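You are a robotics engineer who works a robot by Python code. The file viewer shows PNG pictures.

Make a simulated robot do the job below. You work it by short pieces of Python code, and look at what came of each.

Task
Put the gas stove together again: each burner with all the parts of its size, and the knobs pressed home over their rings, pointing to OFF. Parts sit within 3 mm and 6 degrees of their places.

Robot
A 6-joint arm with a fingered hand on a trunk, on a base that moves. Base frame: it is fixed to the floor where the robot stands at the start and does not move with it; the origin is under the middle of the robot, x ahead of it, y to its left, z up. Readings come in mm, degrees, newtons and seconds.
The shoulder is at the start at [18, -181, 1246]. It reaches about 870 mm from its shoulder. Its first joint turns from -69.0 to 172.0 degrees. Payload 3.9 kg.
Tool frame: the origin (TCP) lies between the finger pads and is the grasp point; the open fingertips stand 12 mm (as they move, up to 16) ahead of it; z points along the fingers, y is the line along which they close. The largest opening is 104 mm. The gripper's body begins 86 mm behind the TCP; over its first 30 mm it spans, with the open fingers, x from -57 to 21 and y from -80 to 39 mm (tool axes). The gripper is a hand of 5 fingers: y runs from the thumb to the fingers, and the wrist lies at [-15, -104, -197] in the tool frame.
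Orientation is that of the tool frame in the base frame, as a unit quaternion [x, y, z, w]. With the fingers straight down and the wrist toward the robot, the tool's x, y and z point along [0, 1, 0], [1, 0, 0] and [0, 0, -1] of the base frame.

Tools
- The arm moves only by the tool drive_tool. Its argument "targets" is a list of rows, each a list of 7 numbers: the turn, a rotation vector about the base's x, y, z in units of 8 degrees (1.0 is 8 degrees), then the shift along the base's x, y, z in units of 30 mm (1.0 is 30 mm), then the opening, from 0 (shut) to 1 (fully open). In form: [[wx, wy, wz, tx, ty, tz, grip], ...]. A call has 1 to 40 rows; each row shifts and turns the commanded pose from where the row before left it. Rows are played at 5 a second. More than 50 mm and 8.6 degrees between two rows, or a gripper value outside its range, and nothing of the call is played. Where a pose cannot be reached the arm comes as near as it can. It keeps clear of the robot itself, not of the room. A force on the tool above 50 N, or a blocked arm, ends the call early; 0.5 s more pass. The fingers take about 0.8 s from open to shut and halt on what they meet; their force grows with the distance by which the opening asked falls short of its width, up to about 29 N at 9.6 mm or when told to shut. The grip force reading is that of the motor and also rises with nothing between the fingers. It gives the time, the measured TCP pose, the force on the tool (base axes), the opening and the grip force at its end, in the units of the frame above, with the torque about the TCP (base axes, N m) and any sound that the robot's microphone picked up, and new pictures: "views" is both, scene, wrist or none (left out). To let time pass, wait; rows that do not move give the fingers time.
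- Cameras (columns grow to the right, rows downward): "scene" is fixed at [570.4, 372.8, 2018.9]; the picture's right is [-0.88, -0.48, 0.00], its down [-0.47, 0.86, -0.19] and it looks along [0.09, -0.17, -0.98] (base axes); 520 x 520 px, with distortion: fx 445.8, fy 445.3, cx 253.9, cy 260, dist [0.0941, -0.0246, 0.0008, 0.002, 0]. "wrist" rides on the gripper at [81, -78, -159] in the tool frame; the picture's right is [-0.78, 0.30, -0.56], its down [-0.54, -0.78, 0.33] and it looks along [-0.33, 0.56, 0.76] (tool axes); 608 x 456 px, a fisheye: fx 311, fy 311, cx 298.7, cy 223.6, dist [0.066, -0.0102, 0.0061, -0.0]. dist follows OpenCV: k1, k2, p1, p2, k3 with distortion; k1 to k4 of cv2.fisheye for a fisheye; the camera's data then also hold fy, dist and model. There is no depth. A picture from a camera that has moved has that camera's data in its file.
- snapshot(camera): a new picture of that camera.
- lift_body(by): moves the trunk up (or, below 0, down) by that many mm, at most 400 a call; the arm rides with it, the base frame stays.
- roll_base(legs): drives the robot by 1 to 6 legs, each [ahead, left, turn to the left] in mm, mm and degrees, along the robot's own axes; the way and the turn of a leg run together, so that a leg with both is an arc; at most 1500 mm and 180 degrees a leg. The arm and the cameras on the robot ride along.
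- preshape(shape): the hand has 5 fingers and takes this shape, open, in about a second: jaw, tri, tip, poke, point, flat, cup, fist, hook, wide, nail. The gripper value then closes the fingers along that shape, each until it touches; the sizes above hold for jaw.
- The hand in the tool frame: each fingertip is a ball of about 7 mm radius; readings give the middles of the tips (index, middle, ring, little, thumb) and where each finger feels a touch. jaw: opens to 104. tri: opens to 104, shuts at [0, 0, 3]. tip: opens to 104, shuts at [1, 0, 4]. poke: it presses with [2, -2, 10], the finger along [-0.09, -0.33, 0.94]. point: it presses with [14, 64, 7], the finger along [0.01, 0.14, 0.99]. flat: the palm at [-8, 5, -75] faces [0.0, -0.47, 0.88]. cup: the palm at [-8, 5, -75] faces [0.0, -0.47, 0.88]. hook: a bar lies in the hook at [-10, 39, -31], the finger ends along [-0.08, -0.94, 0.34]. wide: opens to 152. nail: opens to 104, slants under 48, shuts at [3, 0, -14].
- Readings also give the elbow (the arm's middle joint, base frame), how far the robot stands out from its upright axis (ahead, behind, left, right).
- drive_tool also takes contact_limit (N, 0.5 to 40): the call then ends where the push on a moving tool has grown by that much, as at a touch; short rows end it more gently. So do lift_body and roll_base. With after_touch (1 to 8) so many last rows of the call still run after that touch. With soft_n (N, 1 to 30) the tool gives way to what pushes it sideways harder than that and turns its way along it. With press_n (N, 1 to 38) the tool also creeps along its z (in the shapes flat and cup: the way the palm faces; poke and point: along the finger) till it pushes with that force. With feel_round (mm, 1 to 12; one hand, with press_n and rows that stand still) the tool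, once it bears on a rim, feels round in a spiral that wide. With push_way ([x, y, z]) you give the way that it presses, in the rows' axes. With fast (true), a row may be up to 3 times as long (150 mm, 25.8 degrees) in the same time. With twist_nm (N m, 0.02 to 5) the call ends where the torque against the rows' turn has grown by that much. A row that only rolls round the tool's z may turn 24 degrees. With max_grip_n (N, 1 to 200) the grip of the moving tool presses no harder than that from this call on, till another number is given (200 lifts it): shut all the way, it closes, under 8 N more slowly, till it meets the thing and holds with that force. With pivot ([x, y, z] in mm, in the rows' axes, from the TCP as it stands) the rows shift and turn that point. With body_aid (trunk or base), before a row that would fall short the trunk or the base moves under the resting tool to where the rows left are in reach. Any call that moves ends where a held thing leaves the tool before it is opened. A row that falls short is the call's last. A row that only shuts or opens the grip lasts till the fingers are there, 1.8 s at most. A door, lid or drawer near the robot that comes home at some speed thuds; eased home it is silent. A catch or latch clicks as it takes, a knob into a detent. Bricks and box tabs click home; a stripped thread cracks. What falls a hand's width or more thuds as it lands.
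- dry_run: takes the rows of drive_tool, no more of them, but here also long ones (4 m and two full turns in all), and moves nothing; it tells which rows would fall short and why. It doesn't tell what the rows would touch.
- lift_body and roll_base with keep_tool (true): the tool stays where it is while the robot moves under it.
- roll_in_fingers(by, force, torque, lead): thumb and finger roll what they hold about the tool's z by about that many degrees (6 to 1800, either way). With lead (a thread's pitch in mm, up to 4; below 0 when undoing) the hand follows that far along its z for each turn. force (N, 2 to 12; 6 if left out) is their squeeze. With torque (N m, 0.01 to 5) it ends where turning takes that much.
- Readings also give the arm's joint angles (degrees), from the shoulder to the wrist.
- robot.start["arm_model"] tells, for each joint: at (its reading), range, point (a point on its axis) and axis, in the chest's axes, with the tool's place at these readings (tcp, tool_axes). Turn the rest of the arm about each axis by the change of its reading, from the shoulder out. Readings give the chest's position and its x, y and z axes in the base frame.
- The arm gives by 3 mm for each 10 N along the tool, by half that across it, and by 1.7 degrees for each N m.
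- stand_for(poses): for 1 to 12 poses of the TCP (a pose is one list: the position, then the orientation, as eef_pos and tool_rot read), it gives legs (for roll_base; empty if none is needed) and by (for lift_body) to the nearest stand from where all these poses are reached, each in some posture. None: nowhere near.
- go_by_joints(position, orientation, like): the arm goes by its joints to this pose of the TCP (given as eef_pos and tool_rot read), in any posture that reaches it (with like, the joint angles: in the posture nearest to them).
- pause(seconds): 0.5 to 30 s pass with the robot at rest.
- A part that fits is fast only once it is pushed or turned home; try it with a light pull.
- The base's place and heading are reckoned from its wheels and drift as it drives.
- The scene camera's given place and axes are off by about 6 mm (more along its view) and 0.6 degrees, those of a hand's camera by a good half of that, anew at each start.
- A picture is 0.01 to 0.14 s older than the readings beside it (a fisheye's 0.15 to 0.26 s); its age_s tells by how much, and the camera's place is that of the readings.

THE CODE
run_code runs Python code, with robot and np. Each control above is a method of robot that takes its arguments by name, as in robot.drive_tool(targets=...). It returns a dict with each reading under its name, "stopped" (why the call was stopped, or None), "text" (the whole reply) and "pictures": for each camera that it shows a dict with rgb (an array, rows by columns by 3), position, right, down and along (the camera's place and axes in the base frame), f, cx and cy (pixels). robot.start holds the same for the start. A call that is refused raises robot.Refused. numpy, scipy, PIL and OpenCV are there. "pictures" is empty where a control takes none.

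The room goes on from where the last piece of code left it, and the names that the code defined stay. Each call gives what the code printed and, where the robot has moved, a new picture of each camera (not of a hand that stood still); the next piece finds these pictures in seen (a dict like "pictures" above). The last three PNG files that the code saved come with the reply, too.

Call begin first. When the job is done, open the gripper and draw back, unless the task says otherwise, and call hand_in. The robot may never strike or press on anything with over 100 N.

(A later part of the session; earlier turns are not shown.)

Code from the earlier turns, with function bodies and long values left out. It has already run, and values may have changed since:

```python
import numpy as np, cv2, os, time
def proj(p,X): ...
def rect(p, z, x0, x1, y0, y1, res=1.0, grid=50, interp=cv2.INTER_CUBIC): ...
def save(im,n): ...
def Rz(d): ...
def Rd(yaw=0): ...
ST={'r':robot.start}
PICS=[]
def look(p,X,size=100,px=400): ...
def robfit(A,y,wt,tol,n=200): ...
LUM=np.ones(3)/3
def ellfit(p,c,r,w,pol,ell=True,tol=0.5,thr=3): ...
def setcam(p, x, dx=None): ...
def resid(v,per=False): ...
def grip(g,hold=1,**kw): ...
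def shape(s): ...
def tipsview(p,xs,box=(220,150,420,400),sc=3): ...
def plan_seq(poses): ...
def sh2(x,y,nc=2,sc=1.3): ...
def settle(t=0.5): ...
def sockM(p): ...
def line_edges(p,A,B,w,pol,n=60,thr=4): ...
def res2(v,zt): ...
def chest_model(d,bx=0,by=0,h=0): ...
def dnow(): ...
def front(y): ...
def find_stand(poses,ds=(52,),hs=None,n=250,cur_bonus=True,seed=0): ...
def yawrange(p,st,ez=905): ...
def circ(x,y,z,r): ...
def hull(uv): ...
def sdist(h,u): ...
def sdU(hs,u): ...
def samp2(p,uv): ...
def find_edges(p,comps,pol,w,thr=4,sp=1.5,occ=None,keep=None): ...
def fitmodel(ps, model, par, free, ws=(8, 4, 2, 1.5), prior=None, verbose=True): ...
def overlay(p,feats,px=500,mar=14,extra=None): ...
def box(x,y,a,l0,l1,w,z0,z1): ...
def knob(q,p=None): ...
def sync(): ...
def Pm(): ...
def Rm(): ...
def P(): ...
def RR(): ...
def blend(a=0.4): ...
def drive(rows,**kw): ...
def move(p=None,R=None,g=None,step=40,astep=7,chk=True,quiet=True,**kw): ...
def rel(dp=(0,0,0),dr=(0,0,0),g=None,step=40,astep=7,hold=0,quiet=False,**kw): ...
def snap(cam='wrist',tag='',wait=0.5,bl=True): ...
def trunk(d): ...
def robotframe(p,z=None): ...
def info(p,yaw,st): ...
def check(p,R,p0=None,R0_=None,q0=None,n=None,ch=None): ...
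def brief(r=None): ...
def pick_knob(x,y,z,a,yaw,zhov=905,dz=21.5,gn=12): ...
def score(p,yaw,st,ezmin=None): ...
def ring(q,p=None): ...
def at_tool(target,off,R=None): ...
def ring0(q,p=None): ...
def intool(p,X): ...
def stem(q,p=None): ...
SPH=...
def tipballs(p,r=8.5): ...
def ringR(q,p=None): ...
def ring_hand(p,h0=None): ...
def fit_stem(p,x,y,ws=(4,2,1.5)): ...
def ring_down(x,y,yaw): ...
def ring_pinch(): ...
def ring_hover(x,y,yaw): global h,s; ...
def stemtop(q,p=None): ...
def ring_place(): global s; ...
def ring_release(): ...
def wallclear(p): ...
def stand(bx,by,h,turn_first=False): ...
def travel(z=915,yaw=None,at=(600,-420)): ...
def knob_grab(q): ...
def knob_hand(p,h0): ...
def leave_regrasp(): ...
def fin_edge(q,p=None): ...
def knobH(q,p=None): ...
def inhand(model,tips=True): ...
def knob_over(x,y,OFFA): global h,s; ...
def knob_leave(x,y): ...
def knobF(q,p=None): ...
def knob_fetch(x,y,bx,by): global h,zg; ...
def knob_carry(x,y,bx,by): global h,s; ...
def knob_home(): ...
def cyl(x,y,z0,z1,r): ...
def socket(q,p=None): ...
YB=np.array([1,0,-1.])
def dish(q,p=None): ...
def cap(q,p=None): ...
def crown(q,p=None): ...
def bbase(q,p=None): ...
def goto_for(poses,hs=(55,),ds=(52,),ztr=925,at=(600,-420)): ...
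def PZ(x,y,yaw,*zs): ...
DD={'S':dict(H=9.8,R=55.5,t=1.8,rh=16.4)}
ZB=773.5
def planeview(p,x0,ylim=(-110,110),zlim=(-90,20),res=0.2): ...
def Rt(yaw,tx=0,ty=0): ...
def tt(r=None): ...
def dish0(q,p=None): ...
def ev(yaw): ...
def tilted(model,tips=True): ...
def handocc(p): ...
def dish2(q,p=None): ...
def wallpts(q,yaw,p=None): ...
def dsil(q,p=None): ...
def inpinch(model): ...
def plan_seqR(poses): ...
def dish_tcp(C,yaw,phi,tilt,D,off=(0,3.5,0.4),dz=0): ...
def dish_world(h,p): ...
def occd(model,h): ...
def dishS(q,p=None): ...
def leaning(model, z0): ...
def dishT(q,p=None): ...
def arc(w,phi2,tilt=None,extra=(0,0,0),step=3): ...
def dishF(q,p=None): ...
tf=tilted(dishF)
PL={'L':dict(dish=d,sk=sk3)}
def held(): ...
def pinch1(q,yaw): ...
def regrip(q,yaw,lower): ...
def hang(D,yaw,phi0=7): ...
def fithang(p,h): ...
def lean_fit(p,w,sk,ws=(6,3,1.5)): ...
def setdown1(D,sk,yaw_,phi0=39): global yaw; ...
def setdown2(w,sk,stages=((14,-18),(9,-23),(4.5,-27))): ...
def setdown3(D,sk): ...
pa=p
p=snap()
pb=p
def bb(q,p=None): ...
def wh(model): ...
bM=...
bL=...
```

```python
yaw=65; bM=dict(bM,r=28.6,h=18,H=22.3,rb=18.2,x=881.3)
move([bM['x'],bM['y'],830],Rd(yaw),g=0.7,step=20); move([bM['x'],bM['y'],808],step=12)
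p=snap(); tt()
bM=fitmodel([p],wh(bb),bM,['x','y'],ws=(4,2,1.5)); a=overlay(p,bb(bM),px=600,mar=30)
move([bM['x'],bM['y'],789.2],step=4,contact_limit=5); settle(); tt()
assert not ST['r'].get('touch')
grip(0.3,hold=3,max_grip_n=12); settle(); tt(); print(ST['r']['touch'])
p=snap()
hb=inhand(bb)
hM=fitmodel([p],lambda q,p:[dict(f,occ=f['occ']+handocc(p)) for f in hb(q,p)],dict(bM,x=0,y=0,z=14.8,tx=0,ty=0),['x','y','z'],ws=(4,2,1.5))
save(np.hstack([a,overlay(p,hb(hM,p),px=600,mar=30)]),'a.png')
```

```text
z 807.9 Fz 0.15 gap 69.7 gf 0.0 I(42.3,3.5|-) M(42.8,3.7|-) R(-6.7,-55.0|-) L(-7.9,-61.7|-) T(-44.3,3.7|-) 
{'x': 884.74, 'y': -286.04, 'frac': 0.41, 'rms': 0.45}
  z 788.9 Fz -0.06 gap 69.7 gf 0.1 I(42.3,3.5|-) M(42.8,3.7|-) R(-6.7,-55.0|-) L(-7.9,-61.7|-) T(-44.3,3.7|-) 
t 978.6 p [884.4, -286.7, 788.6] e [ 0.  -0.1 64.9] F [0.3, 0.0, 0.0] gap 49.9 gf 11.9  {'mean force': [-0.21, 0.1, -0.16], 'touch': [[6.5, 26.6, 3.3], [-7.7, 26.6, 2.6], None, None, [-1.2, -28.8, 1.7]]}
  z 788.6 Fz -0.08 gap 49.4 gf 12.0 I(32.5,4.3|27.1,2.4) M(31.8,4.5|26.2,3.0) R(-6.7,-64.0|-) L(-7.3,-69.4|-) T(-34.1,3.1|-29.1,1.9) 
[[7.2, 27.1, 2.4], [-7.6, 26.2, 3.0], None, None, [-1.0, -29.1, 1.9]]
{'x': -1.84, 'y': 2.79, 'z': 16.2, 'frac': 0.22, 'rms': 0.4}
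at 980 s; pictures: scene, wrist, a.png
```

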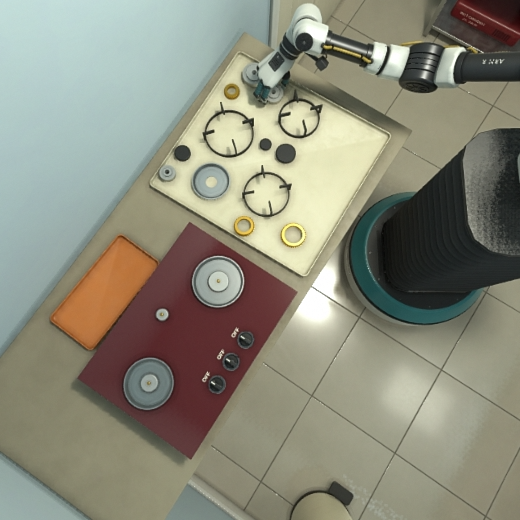

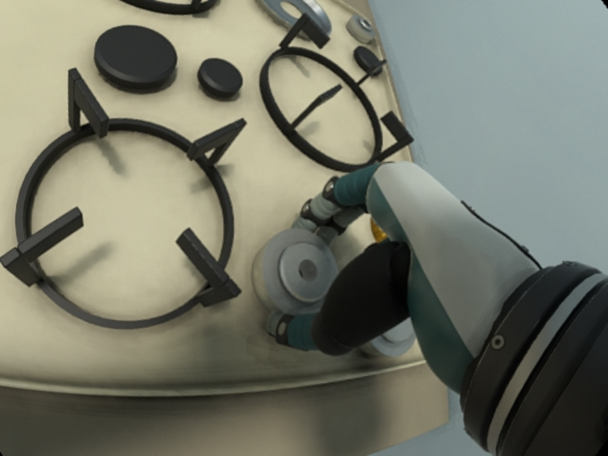

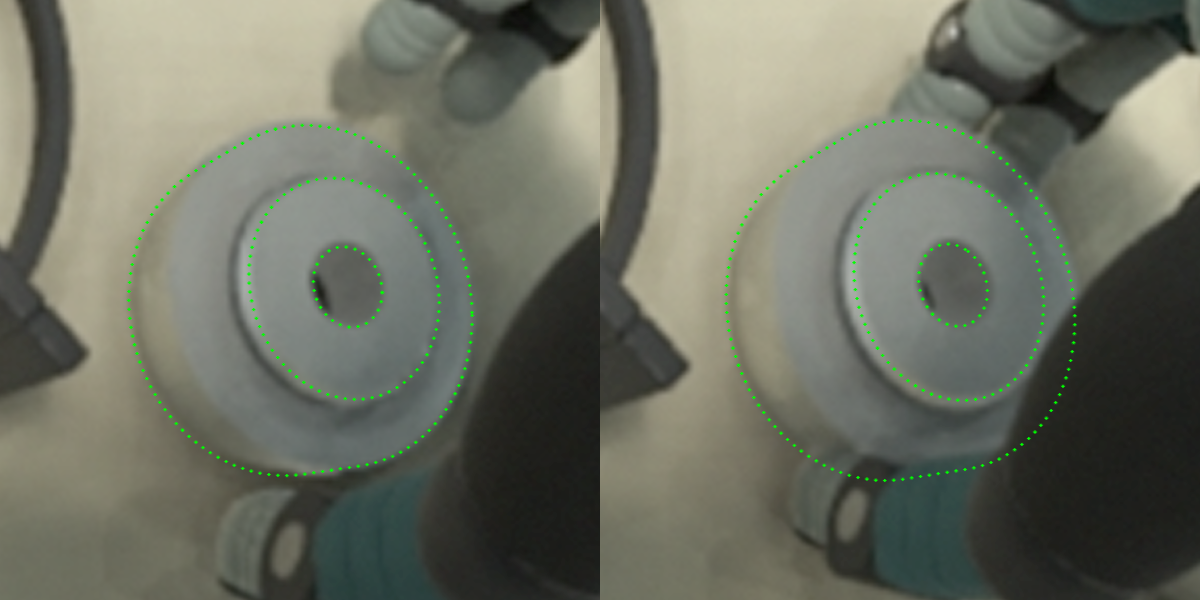

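```python
ph=PICS[-2]; pg=PICS[-1]
hole=lambda q,p:[bb(q)[1]]
f1=fitmodel([pa,pb,ph],hole,dict(bM,x=882,y=-287,H=24),['x','y','H','ri'],ws=(5,3,2,1.5))
def bb(q,p=None):
    x,y,z=q['x'],q['y'],q['z']
    boss=cyl(x,y,z+q['h'],z+q['H'],q['rb'])
    return [dict(c=[cyl(x,y,z,z+q['h'],q['r'])],pol=q.get('pol',np.array([1,.5,-.5])),thr=2,occ=[boss]),dict(c=[circ(x,y,z+q['H'],q['ri'])],pol=LUM,thr=4)]
top=lambda q,p:[dict(c=[circ(q['x'],q['y'],q['z']+q['h'],q['r'])],pol=YB,thr=1.5,occ=[cyl(q['x'],q['y'],q['z']+q['h'],q['z']+q['H'],q['rb'])]+handocc(p))]
f2=fitmodel([pa,pb,ph],top,dict(f1,h=19,r=28.5),['x','y','h','r'],ws=(4,3,2,1.5))
f3=dict(f1,h=f2['h'],r=f2['r'])
ims=[overlay(p,bb(f3)+top(f3,p),px=500,mar=14) for p in (pa,pb,ph)]
save(np.hstack(ims),'a.png')
# where do the tips project?
im=pg['rgb'].copy(); im=cv2.resize(im,None,fx=4,fy=4,interpolation=cv2.INTER_CUBIC)
for t in pg['tips'][[0,1,4]]:
    H_=hull(proj(pg,pg['tcp']+(t+7*SPH)@pg['R'].T))[0]; cv2.polylines(im,[((H_+0.5)*4).astype(np.int32)],True,(0,255,0),1,cv2.LINE_AA)
save(im[700:1450,900:1650],'b.png')
```

```text
{'x': 884.19, 'y': -285.7, 'H': 22.83, 'ri': 6.94, 'frac': 0.62, 'rms': 0.42}
{'x': 879.01, 'y': -289.15, 'h': 24.91, 'r': 28.22, 'frac': 0.57, 'rms': 0.33}
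at 980 s; pictures: a.png, b.png
```

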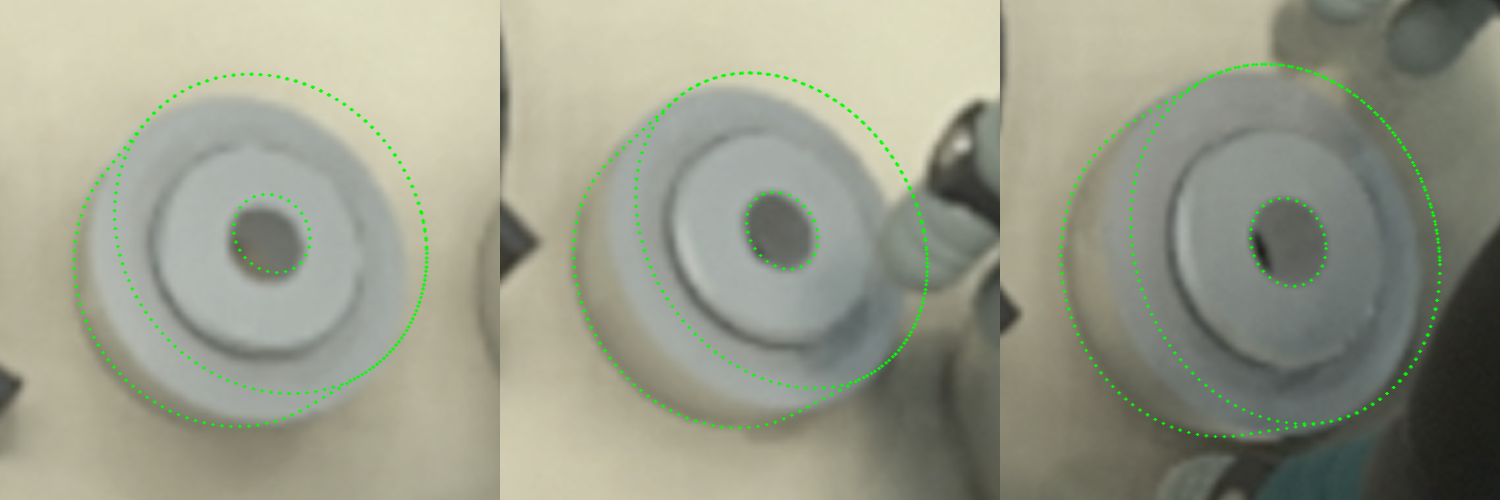

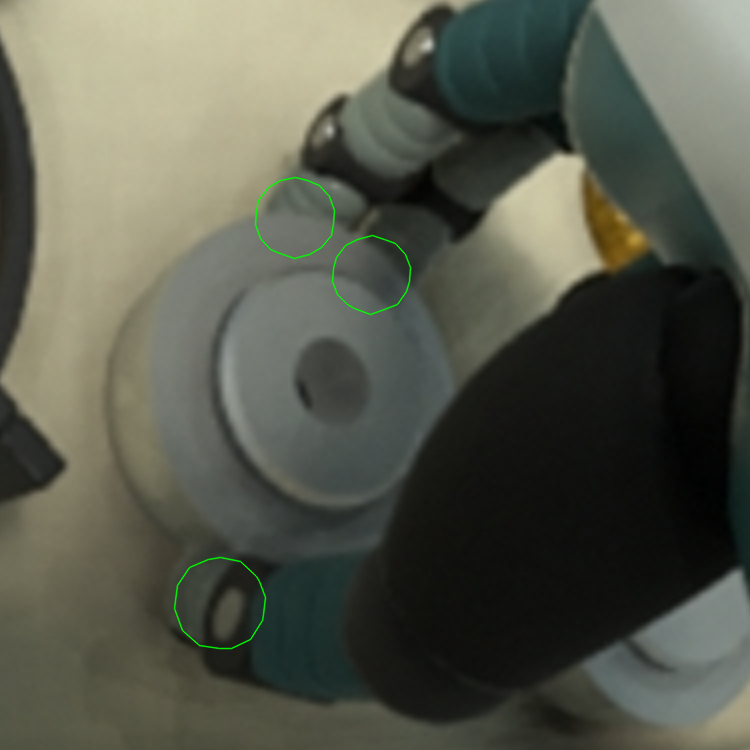

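```python
def bb(q,p=None):
    x,y,z=q['x'],q['y'],q['z']
    boss=cyl(x,y,z+q['h'],z+q['H'],q['rb']); topc=circ(x,y,z+q['h'],q['r'])
    return [dict(c=[circ(x,y,z+0.5,q['r'])],pol=q.get('pol',-np.array(LUM)),thr=1.5,occ=[topc]),dict(c=[topc],pol=q.get('pol2',YB),thr=1.5,occ=[boss]),dict(c=[circ(x,y,z+q['H'],q['ri'])],pol=LUM,thr=4),dict(c=[circ(x,y,z+q['H']-0.5,q['rb'])],pol=-np.array(LUM),thr=4)]
hb=inhand(bb); hbo=lambda q,p:[dict(f,occ=f['occ']+handocc(p)) for f in hb(q,p)]
print(LUM,YB)
hM=fitmodel([pg],hbo,dict(bM,x=-1,y=1,z=14.3,tx=0,ty=0,h=18,H=22.8,r=28.5,rb=19,ri=6.9),['x','y','h','H','r','rb','ri'],ws=(4,3,2,1.5))
a=overlay(pg,hb(hM,pg),px=750,mar=10)
rel([0,0,10],step=4,quiet=True); rel([0,0,40],step=10,quiet=True); p=snap(); tt()
hM2=fitmodel([p],hbo,dict(hM,pol=None),['x','y'],ws=(3,2,1.5))
save(np.hstack([a,overlay(p,hb(hM2,p),px=750,mar=10)]),'a.png')
```

```text
[0.33 0.33 0.33] [ 1.  0. -1.]
{'x': -3.78, 'y': 4.87, 'h': 12.47, 'H': 17.47, 'r': 30.38, 'rb': 20.4, 'ri': 7.23, 'frac': 0.38, 'rms': 0.29}
  z 838.1 Fz -1.18 gap 49.4 gf 11.9 I(32.5,4.3|27.7,2.9) M(31.8,4.5|26.8,2.6) R(-3.1,-66.3|-) L(-5.2,-70.1|-) T(-34.1,3.1|-29.3,2.0) 
{'x': -3.37, 'y': 4.71, 'frac': 0.3, 'rms': 0.37}
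at 982 s; pictures: scene, wrist, a.png
```

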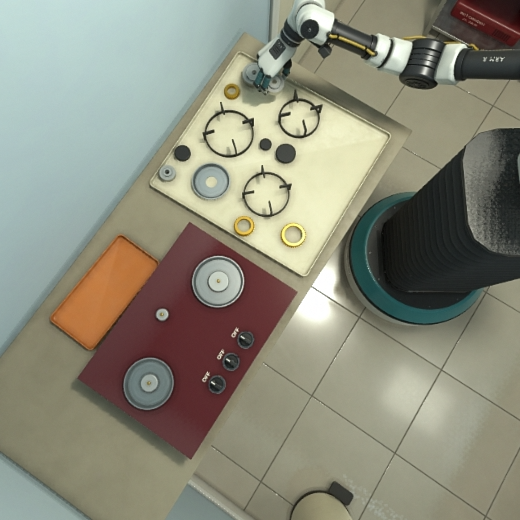

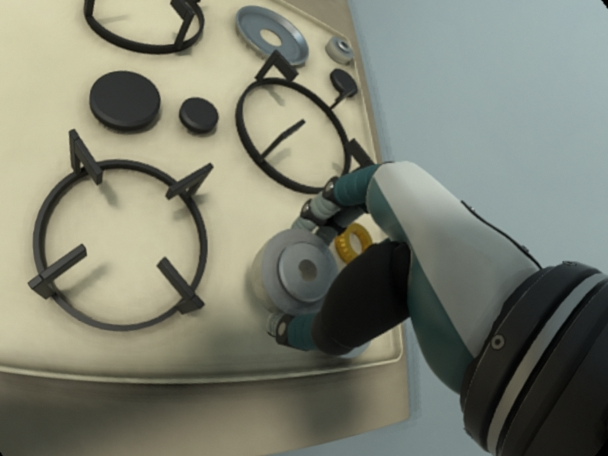

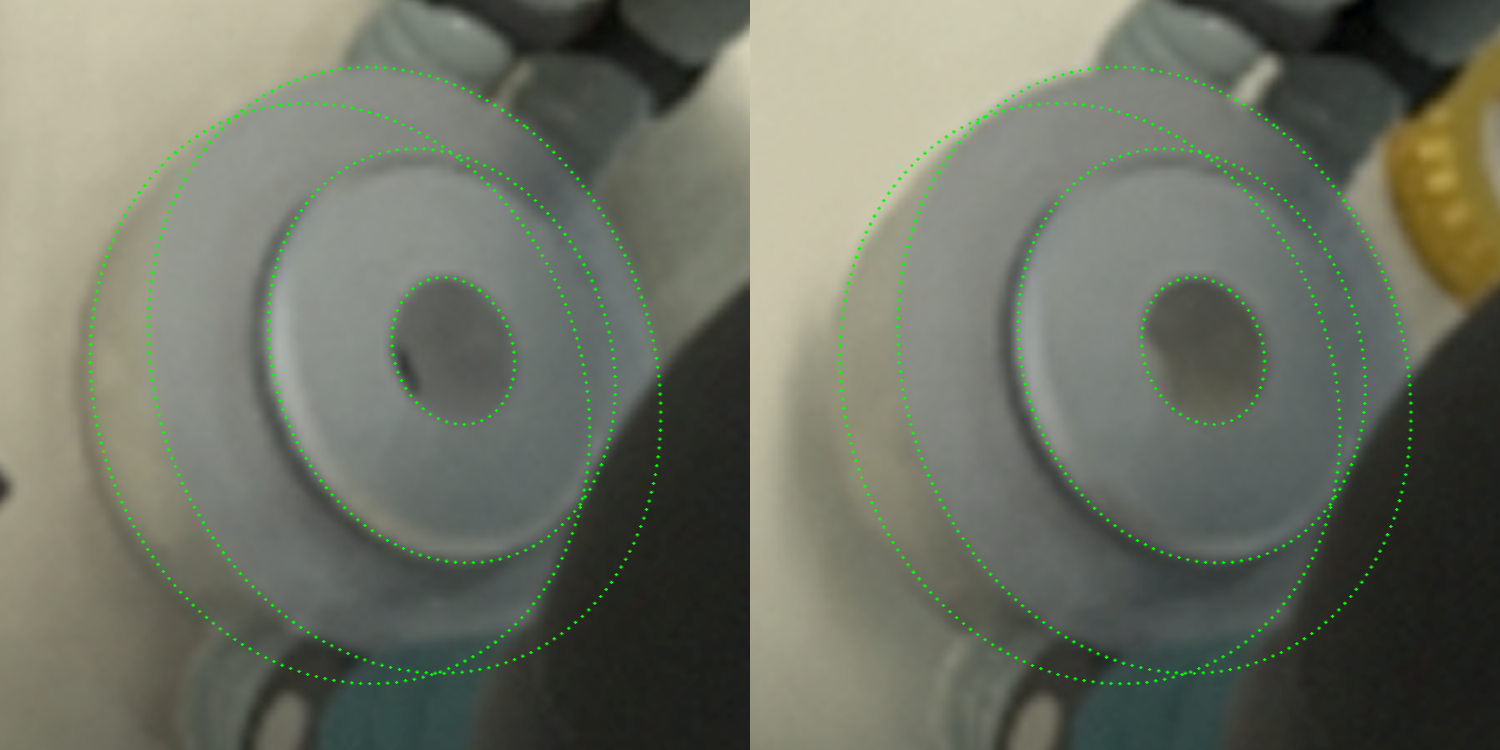

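```python
rel([0,0,20],quiet=True)
for R_,p_ in ((Rt(10,-28),[880,-385,850]),(Rt(20,-28),[890,-385,850])):
    print(check(np.array(p_,float),R_))
move([880,-385,855],Rt(10,-28),step=15,astep=4)
p=snap(); tt()
a=look(p,[965,-311,785],110,750)
move([900,-385,830],Rt(10,-33),step=15,astep=4)
p2=snap(); tt()
save(np.hstack([a,look(p2,[965,-311,785],110,750)]),'a.png')
print(p['position'],p2['position'])
```

```text
(np.True_, (36, 91, 39), array([ 10.86,  31.21,   0.  ,  94.06,   0.3 , -41.48,  34.27]))
(np.True_, (36, 90, 56), array([ 11.37,  36.38,   0.  ,  92.31,  18.67, -36.04,  19.59]))
  z 854.9 Fz -0.86 gap 49.4 gf 11.8 I(32.5,4.3|26.7,2.8) M(31.8,4.5|27.5,2.7) R(-3.1,-66.3|-) L(-5.2,-70.1|-) T(-34.1,3.1|-29.2,1.4) 
  z 830.7 Fz -0.91 gap 49.0 gf 12.0 I(31.6,4.2|27.2,2.4) M(31.8,4.5|27.1,3.3) R(-3.1,-66.3|-) L(-5.2,-70.1|-) T(-35.1,2.4|-29.4,2.2) 
[ 719.15 -329.46  957.6 ] [ 731.55 -330.7   919.65]
at 989 s; pictures: scene, wrist, a.png
```

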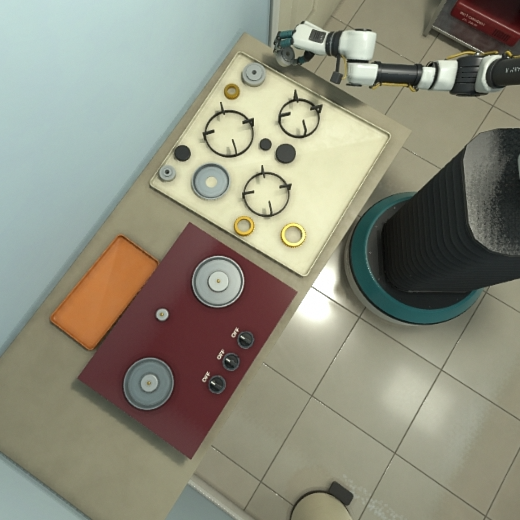

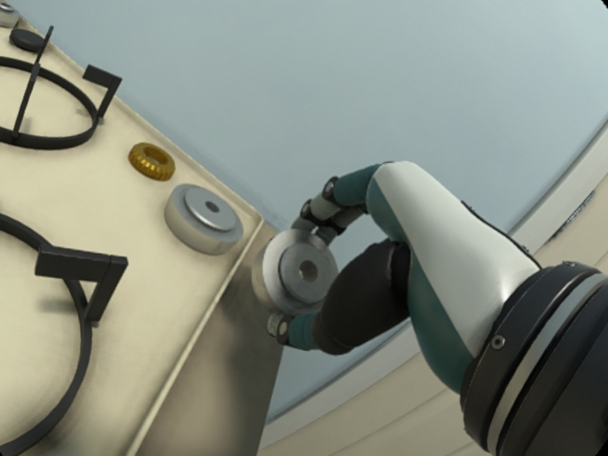

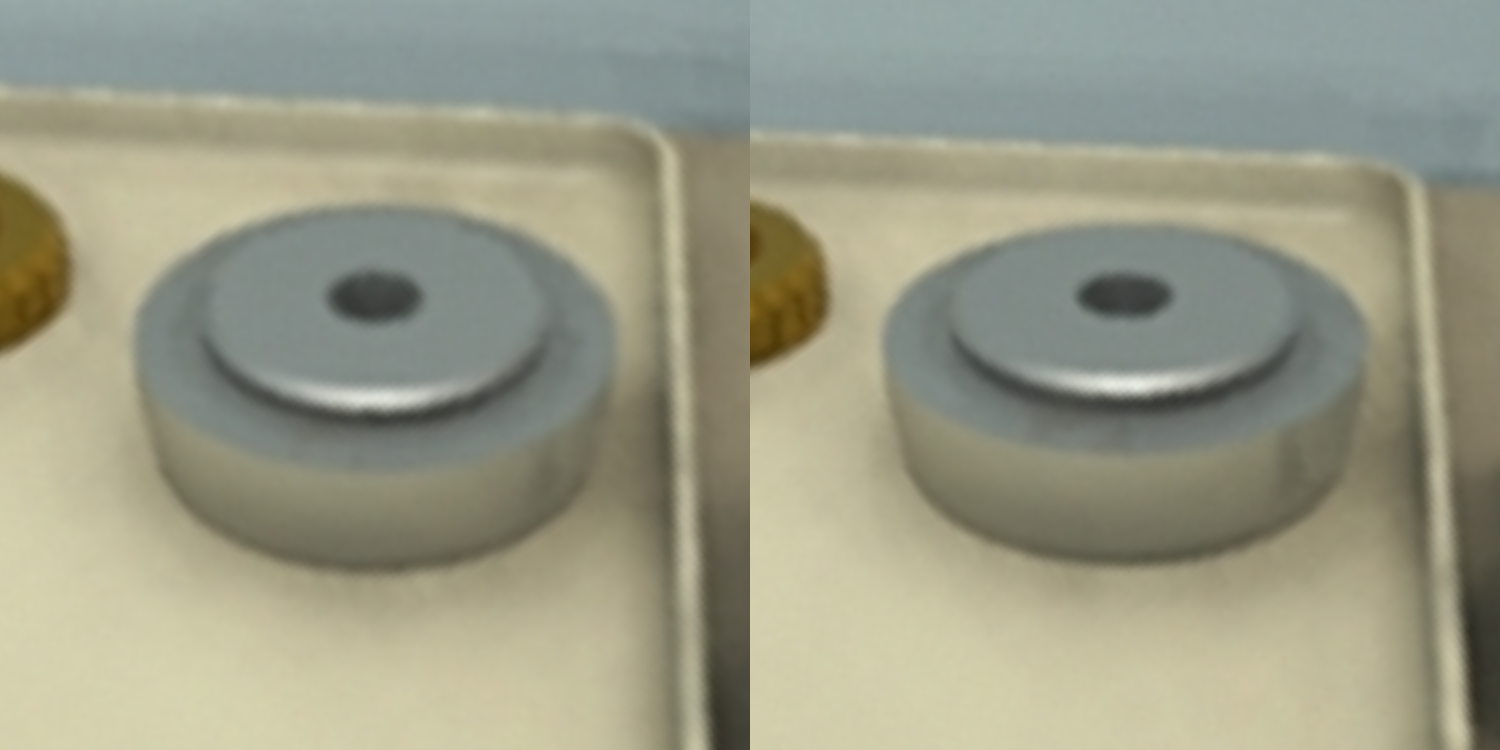

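```python
def bb(q,p=None):
    x,y,z=q['x'],q['y'],q['z']
    boss=cyl(x,y,z+q['h'],z+q['H'],q['rb']); topc=circ(x,y,z+q['h'],q['r'])
    return [dict(c=[np.vstack([circ(x,y,z+0.3,q['r']-q['dr']),topc])],pol=q.get('pol',LUM),thr=1.5,occ=[boss,topc]),dict(c=[topc],pol=q.get('pol2',YB),thr=1.5,occ=[boss]),dict(c=[circ(x,y,z+q['H'],q['ri'])],pol=LUM,thr=4)]
bL=fitmodel([p,p2,pa],wh(bb),dict(x=965,y=-311,z=774.3,h=19,H=24,r=35.3,dr=2.3,rb=25,ri=6.9),['x','y','r','h','H','dr'],ws=(4,3,2,1.5))
bL1=fitmodel([p2],wh(bb),bL,['x','y','r','h','H','dr'],ws=(3,2,1.5))
hb=inhand(bb); hbo=lambda q,p:[dict(f,occ=f['occ']+handocc(p)) for f in hb(q,p)]
hM=fitmodel([pg],hbo,dict(bL1,r=bL1['r']-6,rb=19,x=0,y=0,z=14.3,tx=0,ty=0,pol=-np.array(LUM)),['x','y','z'],ws=(4,3,2,1.5))
hM=fitmodel([pg],hbo,hM,['x','y','r','H','h'],ws=(2,1.5))
save(np.hstack([overlay(p2,bb(bL1),px=750),overlay(pg,hb(hM,pg),px=750,mar=10)]),'a.png')
```

```text
{'x': 964.52, 'y': -311.01, 'r': 34.78, 'h': 19.16, 'H': 24.21, 'dr': 1.7, 'frac': 0.56, 'rms': 0.36}
{'x': 964.98, 'y': -311.02, 'r': 34.83, 'h': 18.81, 'H': 23.82, 'dr': 1.43, 'frac': 0.63, 'rms': 0.21}
{'x': 0.57, 'y': 0.56, 'z': 12.72, 'frac': 0.29, 'rms': 0.27}
{'x': -1.61, 'y': 2.71, 'r': 29.62, 'H': 19.9, 'h': 14.9, 'frac': 0.38, 'rms': 0.29}
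at 989 s; pictures: a.png
```

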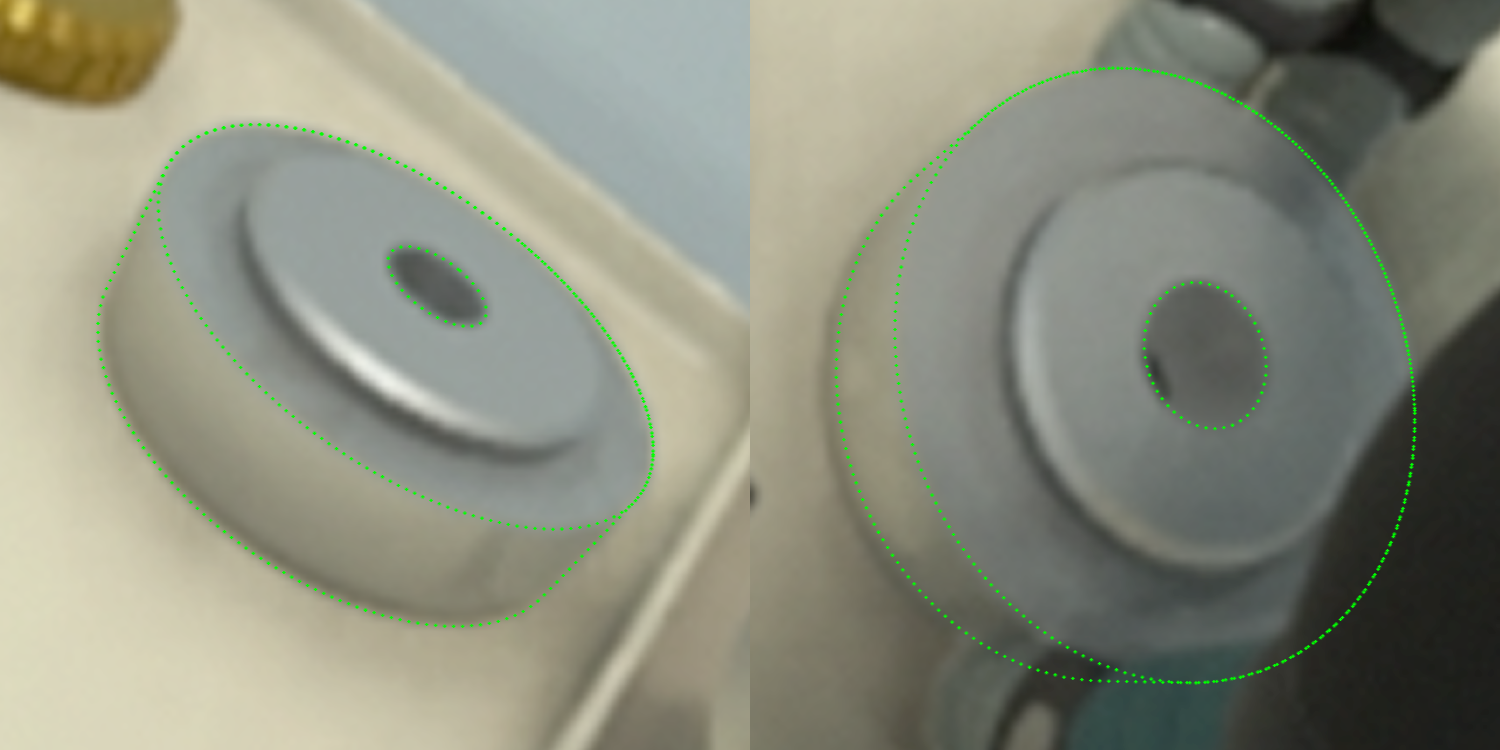

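```python
BB={k:dict(h=18.8,H=23.8,dr=1.5,ri=6.9,r=r_,rb=r_-10) for k,r_ in (('L',34.8),('M',28.8),('S',22.8))}
move([880,-370,900],Rd(20),step=15,astep=4)
travel(940,at=(620,-420)); stand(0,200,65,False); tt(); assert held()
def locate(D,sk,yaw,z=925,off=(-5,-62)):
    C=np.array([sk['x'],sk['y'],0.])
    move(C+[0,0,z]+Rz(yaw)@[off[0],off[1],0],Rd(yaw),step=20,astep=6)
    p=snap()
    s=fitmodel([p],lambda q,p:socket(q)[1:],sk,['x','y'],ws=(16,8,4,2,1.5))
    d=fitmodel([p],tf,dict(D,x=s['x'],y=s['y'],z=849,ax=0,ay=0),['x','y','z'],ws=(8,5,3,1.5))
    save(overlay(p,tf(d,p)+socket(s),px=750,mar=25),'a.png'); return s,d
yaw=45
sk,d=locate(DD['M'],PL['M']['sk'],yaw)
```

```text
base [ -5.9 207.1  65.8] t 997.2 p [633.8, 594.5, 939.5] e [-0.4  0.  60.3] F [-0.3, -0.1, -2.1] gap 48.8 gf 11.6  {'touch': [[7.4, 27.3, 3.1], [-7.5, 28.5, 2.8], None, None, [0.1, -28.5, 2.2]]}
  z 939.3 Fz -1.25 gap 48.8 gf 11.4 I(31.8,4.5|27.2,2.8) M(32.1,4.1|27.8,3.2) R(-3.1,-66.3|-) L(-5.2,-70.1|-) T(-33.9,3.8|-29.1,1.7) 
{'x': 741.0, 'y': 602.45, 'frac': 1.0, 'rms': 0.22}
{'x': 741.76, 'y': 603.56, 'z': 847.53, 'frac': 0.92, 'rms': 0.11}
at 1001 s; pictures: scene, wrist, a.png
```

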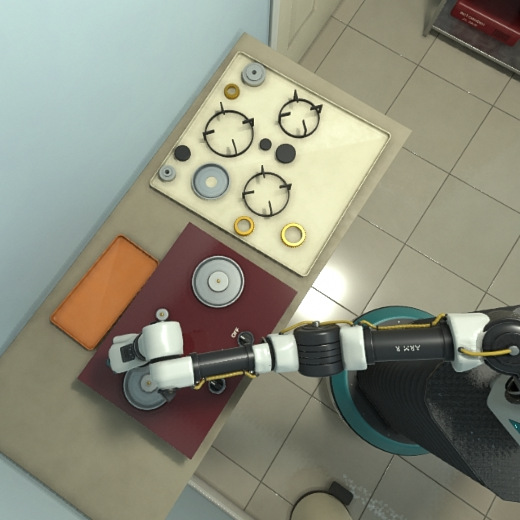

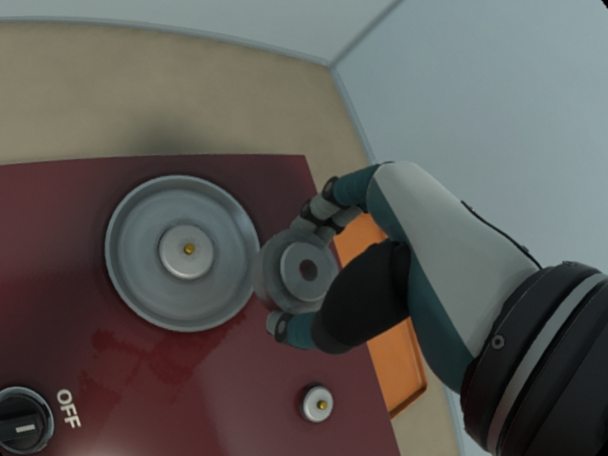

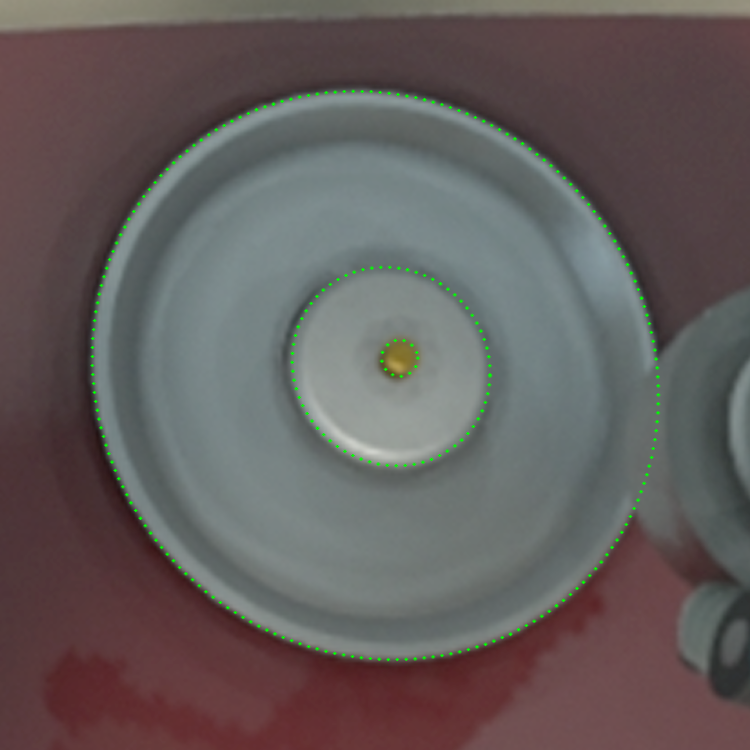

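```python
doff=np.array([0.4,1.0])
def over(D,d,doff,inh,z,yaw):
    # centre the held part (tool xy = inh) over the socket, by the dish's rim
    for k in range(2):
        c=np.array([d['x']-doff[0],d['y']-doff[1],z])
        R=Rd(yaw); t=c-R@[inh[0],inh[1],0]
        move(t,R,step=12 if k==0 else 3); p=snap()
        d=fitmodel([p],tf,d,['x','y','z'],ws=(4,2,1.5))
        print('   off',(np.array([d['x']-doff[0],d['y']-doff[1],0])-(P()+RR()@[inh[0],inh[1],0]))[:2].round(2),'reading-est',(Pm()-P()).round(1))
    return d,p
d,p=over(DD['M'],d,doff,(0.3,0),883,yaw)
a=overlay(p,tf(d,p),px=700,mar=15)
e_=np.r_[np.array([d['x'],d['y']])-doff,0]-(P()+RR()@[0.3,0,0]); e_[2]=0
rel(e_+[0,0,-7],step=3,quiet=True)
for k in range(10):
    rel([0,0,-1.5],step=1.5,quiet=True); settle(); f=ST['r']['mean force']; print(P().round(1),Pm(),f)
    if f[2]>1.5: break
p=snap(); tt()
save(np.hstack([a,look(p,P()+[0,0,-8],140,700)]),'a.png')
```

```text
{'x': 741.84, 'y': 604.44, 'z': 848.73, 'frac': 0.68, 'rms': 0.17}
   off [-0.02  0.86] reading-est [0.1 0.  0.5]
{'x': 742.08, 'y': 604.22, 'z': 848.27, 'frac': 0.69, 'rms': 0.15}
   off [-0.09 -0.37] reading-est [0.5 0.2 0.3]
[741.9 603.  874.7] [742.9 603.  875.3] [-0.13, 0.24, -1.15]
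[741.9 603.  873.2] [742.4 602.6 873.6] [-0.11, -0.53, -1.11]
[741.9 603.  871.7] [743.3 603.5 872.2] [-0.13, 0.04, -0.89]
[741.9 603.  870.2] [742.4 603.9 870.7] [0.0, -0.01, -1.22]
[741.9 603.  868.7] [742.8 604.4 869.1] [-0.18, -0.24, -1.0]
[741.9 603.  867.2] [743.1 603.5 868. ] [-1.05, 0.06, -0.4]
[741.9 603.  865.7] [741.4 602.3 865.2] [-1.01, 0.09, -0.54]
[741.9 603.  864.2] [741.8 602.6 864.5] [-2.23, -0.55, -0.2]
[741.9 603.  862.7] [742.9 604.1 864.9] [-1.22, 0.05, 1.05]
[741.9 603.  861.2] [742.6 604.  864.4] [-1.04, 0.25, 3.93]
  z 864.5 Fz 3.79 gap 48.6 gf 11.6 I(30.9,3.3|26.5,2.8) M(31.0,4.3|26.5,3.3) R(-3.1,-66.3|-) L(-5.2,-70.1|-) T(-34.2,2.8|-29.2,1.4)
at 1017 s; pictures: scene, wrist, a.png
```

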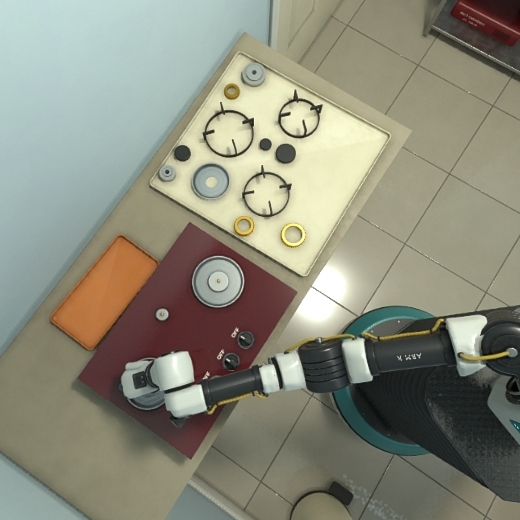

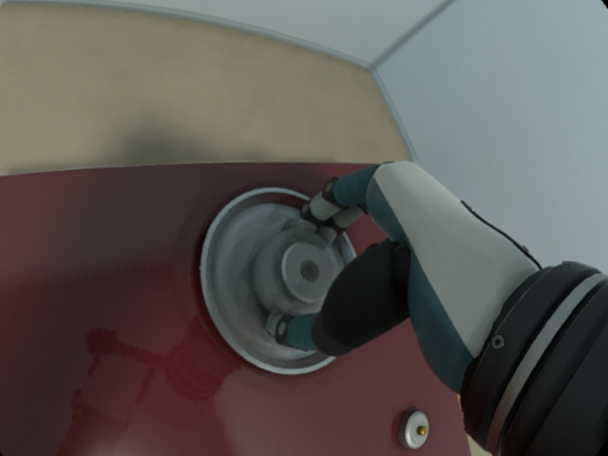

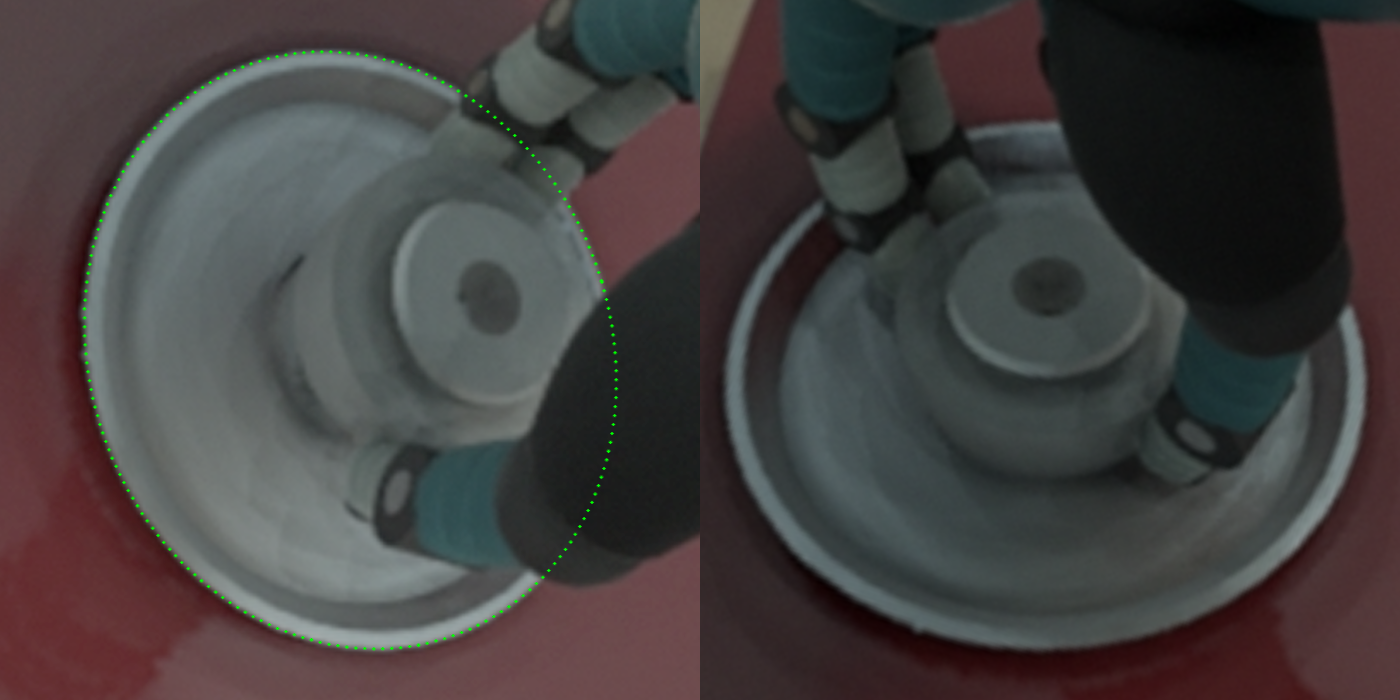

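```python
rel([-0.5,0,2.6],step=3,quiet=True); settle(); tt()
grip(0.62,hold=2); tt(); rel([0,0,8],step=4,quiet=True); rel([0,0,30],step=10,quiet=True)
C=np.array([d['x']-doff[0],d['y']-doff[1],0])
move(C+[0,0,915]+Rz(yaw)@[-5,-50,0],step=20); p=snap()
d=fitmodel([p],tf,d,['x','y','z'],ws=(4,2,1.5))
def bbS(q,p=None):
    x,y,z=q['x'],q['y'],q['z']
    return [dict(c=[circ(x,y,z+q['H'],q['ri'])],pol=LUM,thr=3),dict(c=[circ(x,y,z+q['H']-0.6,q['rb']-0.3)],pol=-np.array(LUM),thr=3),dict(c=[circ(x,y,z+q['h'],q['r'])],pol=None,thr=1.5)]
b_=fitmodel([p],bbS,dict(BB['M'],x=d['x']-doff[0],y=d['y']-doff[1],z=d['z']+2.1),['x','y'],ws=(4,2,1.5))
save(np.hstack([overlay(p,tf(d,p)+bbS(b_),px=750,mar=15),look(p,C+[0,0,862],140,750)]),'a.png')
```

```text
z 864.9 Fz 0.74 gap 48.6 gf 12.4 I(30.9,3.3|26.5,2.5) M(32.4,3.9|27.1,2.5) R(-3.1,-66.3|-) L(-5.2,-70.1|-) T(-34.2,2.8|-29.1,2.1) 
t 1018.6 p [741.7, 602.6, 865.1] e [ 0.1 -0.1 45.1] F [-0.3, 0.9, -0.3] gap 65.6 gf 0.0  {'mean force': [0.17, 0.12, 0.49]}
  z 865.1 Fz 0.49 gap 65.6 gf 0.0 I(39.6,4.3|-) M(40.6,4.0|-) R(-8.3,-59.1|-) L(-7.5,-65.0|-) T(-40.4,3.0|-) 
{'x': 742.29, 'y': 604.71, 'z': 849.11, 'frac': 1.0, 'rms': 0.12}
{'x': 742.5, 'y': 603.5, 'frac': 0.74, 'rms': 0.52}
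at 1022 s; pictures: scene, wrist, a.png
```

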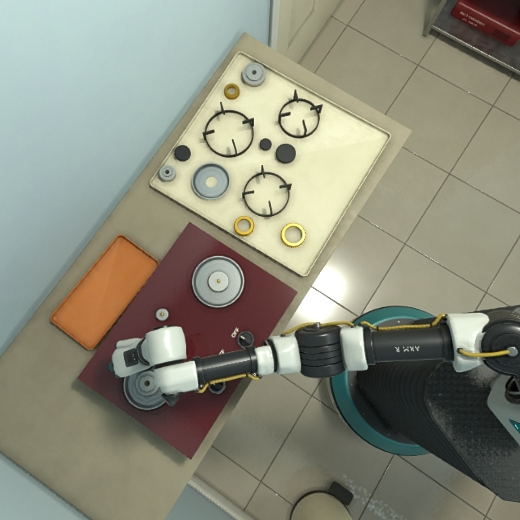

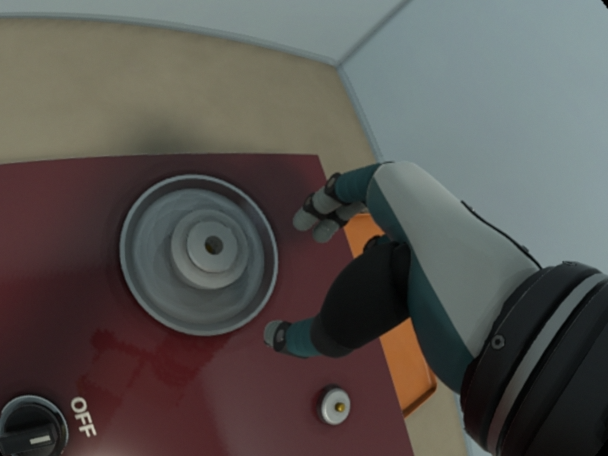

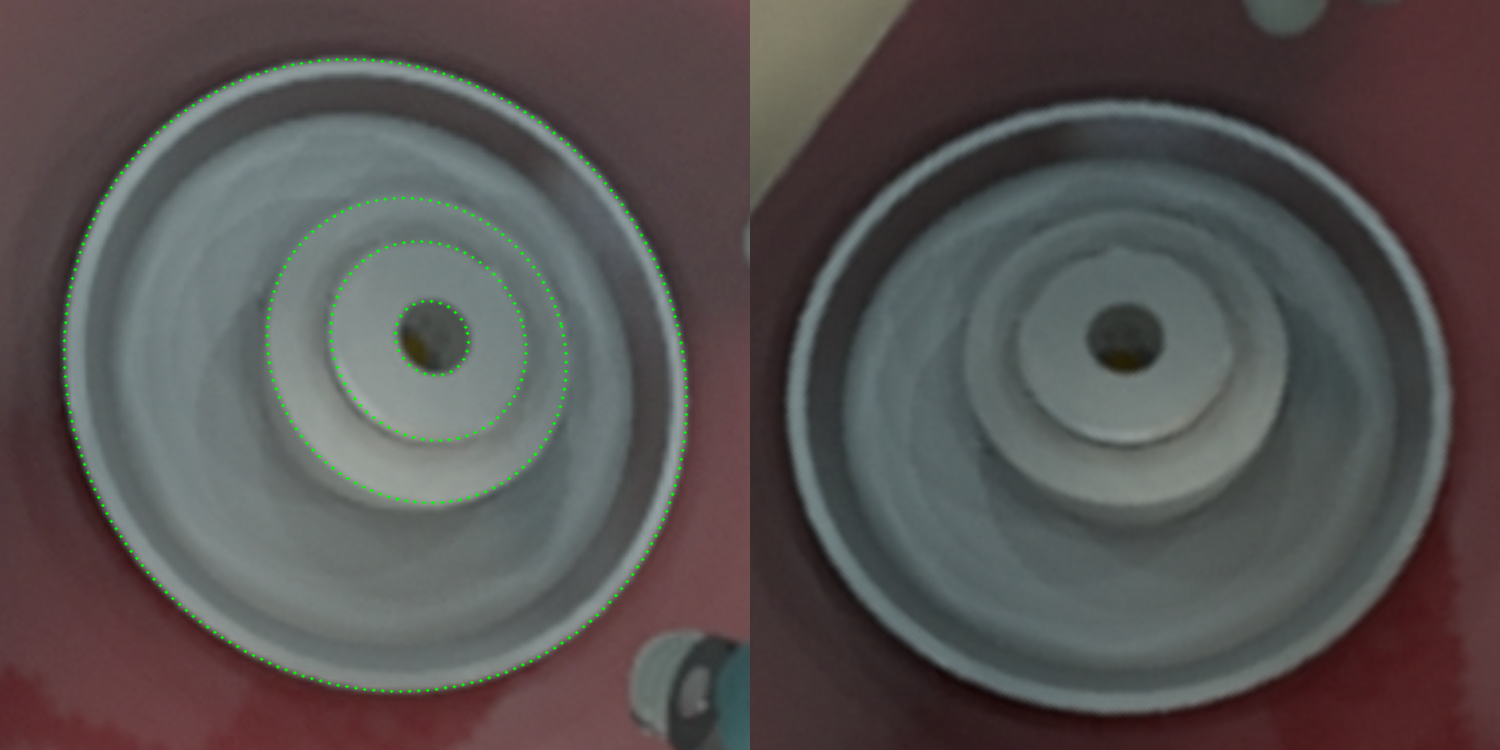

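```python
PL['M'].update(dish=d,base=b_)
travel(940,at=(600,-400)); stand(158,-270,30,True)
yaw=5
print(plan_seq([([965,-311,860],yaw),([965,-311,789],yaw)]))
move([955,-330,865],Rd(yaw),g=0.82,step=25,astep=6)
p=snap()
bL=fitmodel([p],wh(bb),dict(BB['L'],x=965,y=-311,z=774.3),['x','y'],ws=(12,6,3,1.5)); a=overlay(p,bb(bL),px=600,mar=40)
move([bL['x'],bL['y'],830],step=15); move([bL['x'],bL['y'],812],step=10); p=snap()
bL=fitmodel([p],wh(bb),bL,['x','y'],ws=(4,2,1.5))
save(np.hstack([a,overlay(p,bb(bL),px=600,mar=40)]),'a.png')
```

```text
base [ 156.5 -279.1   29.8] t 1031.6 p [877.6, -325.7, 939.2] e [-0.3  0.2 24.2] F [0.0, 0.0, -0.2] gap 65.6 gf 0.1  
[965, -311, 860] 5 True (29, 68, 104) [ 57.  17.   0.  47.   1. -64.  14.]
[965, -311, 789] 5 True (30, 42, 145) [ 57.  15.   0.  32.   0. -50.  15.]
True
{'x': 965.28, 'y': -308.6, 'frac': 0.43, 'rms': 0.47}
{'x': 965.48, 'y': -309.76, 'frac': 0.34, 'rms': 0.49}
at 1037 s; pictures: scene, wrist, a.png
```

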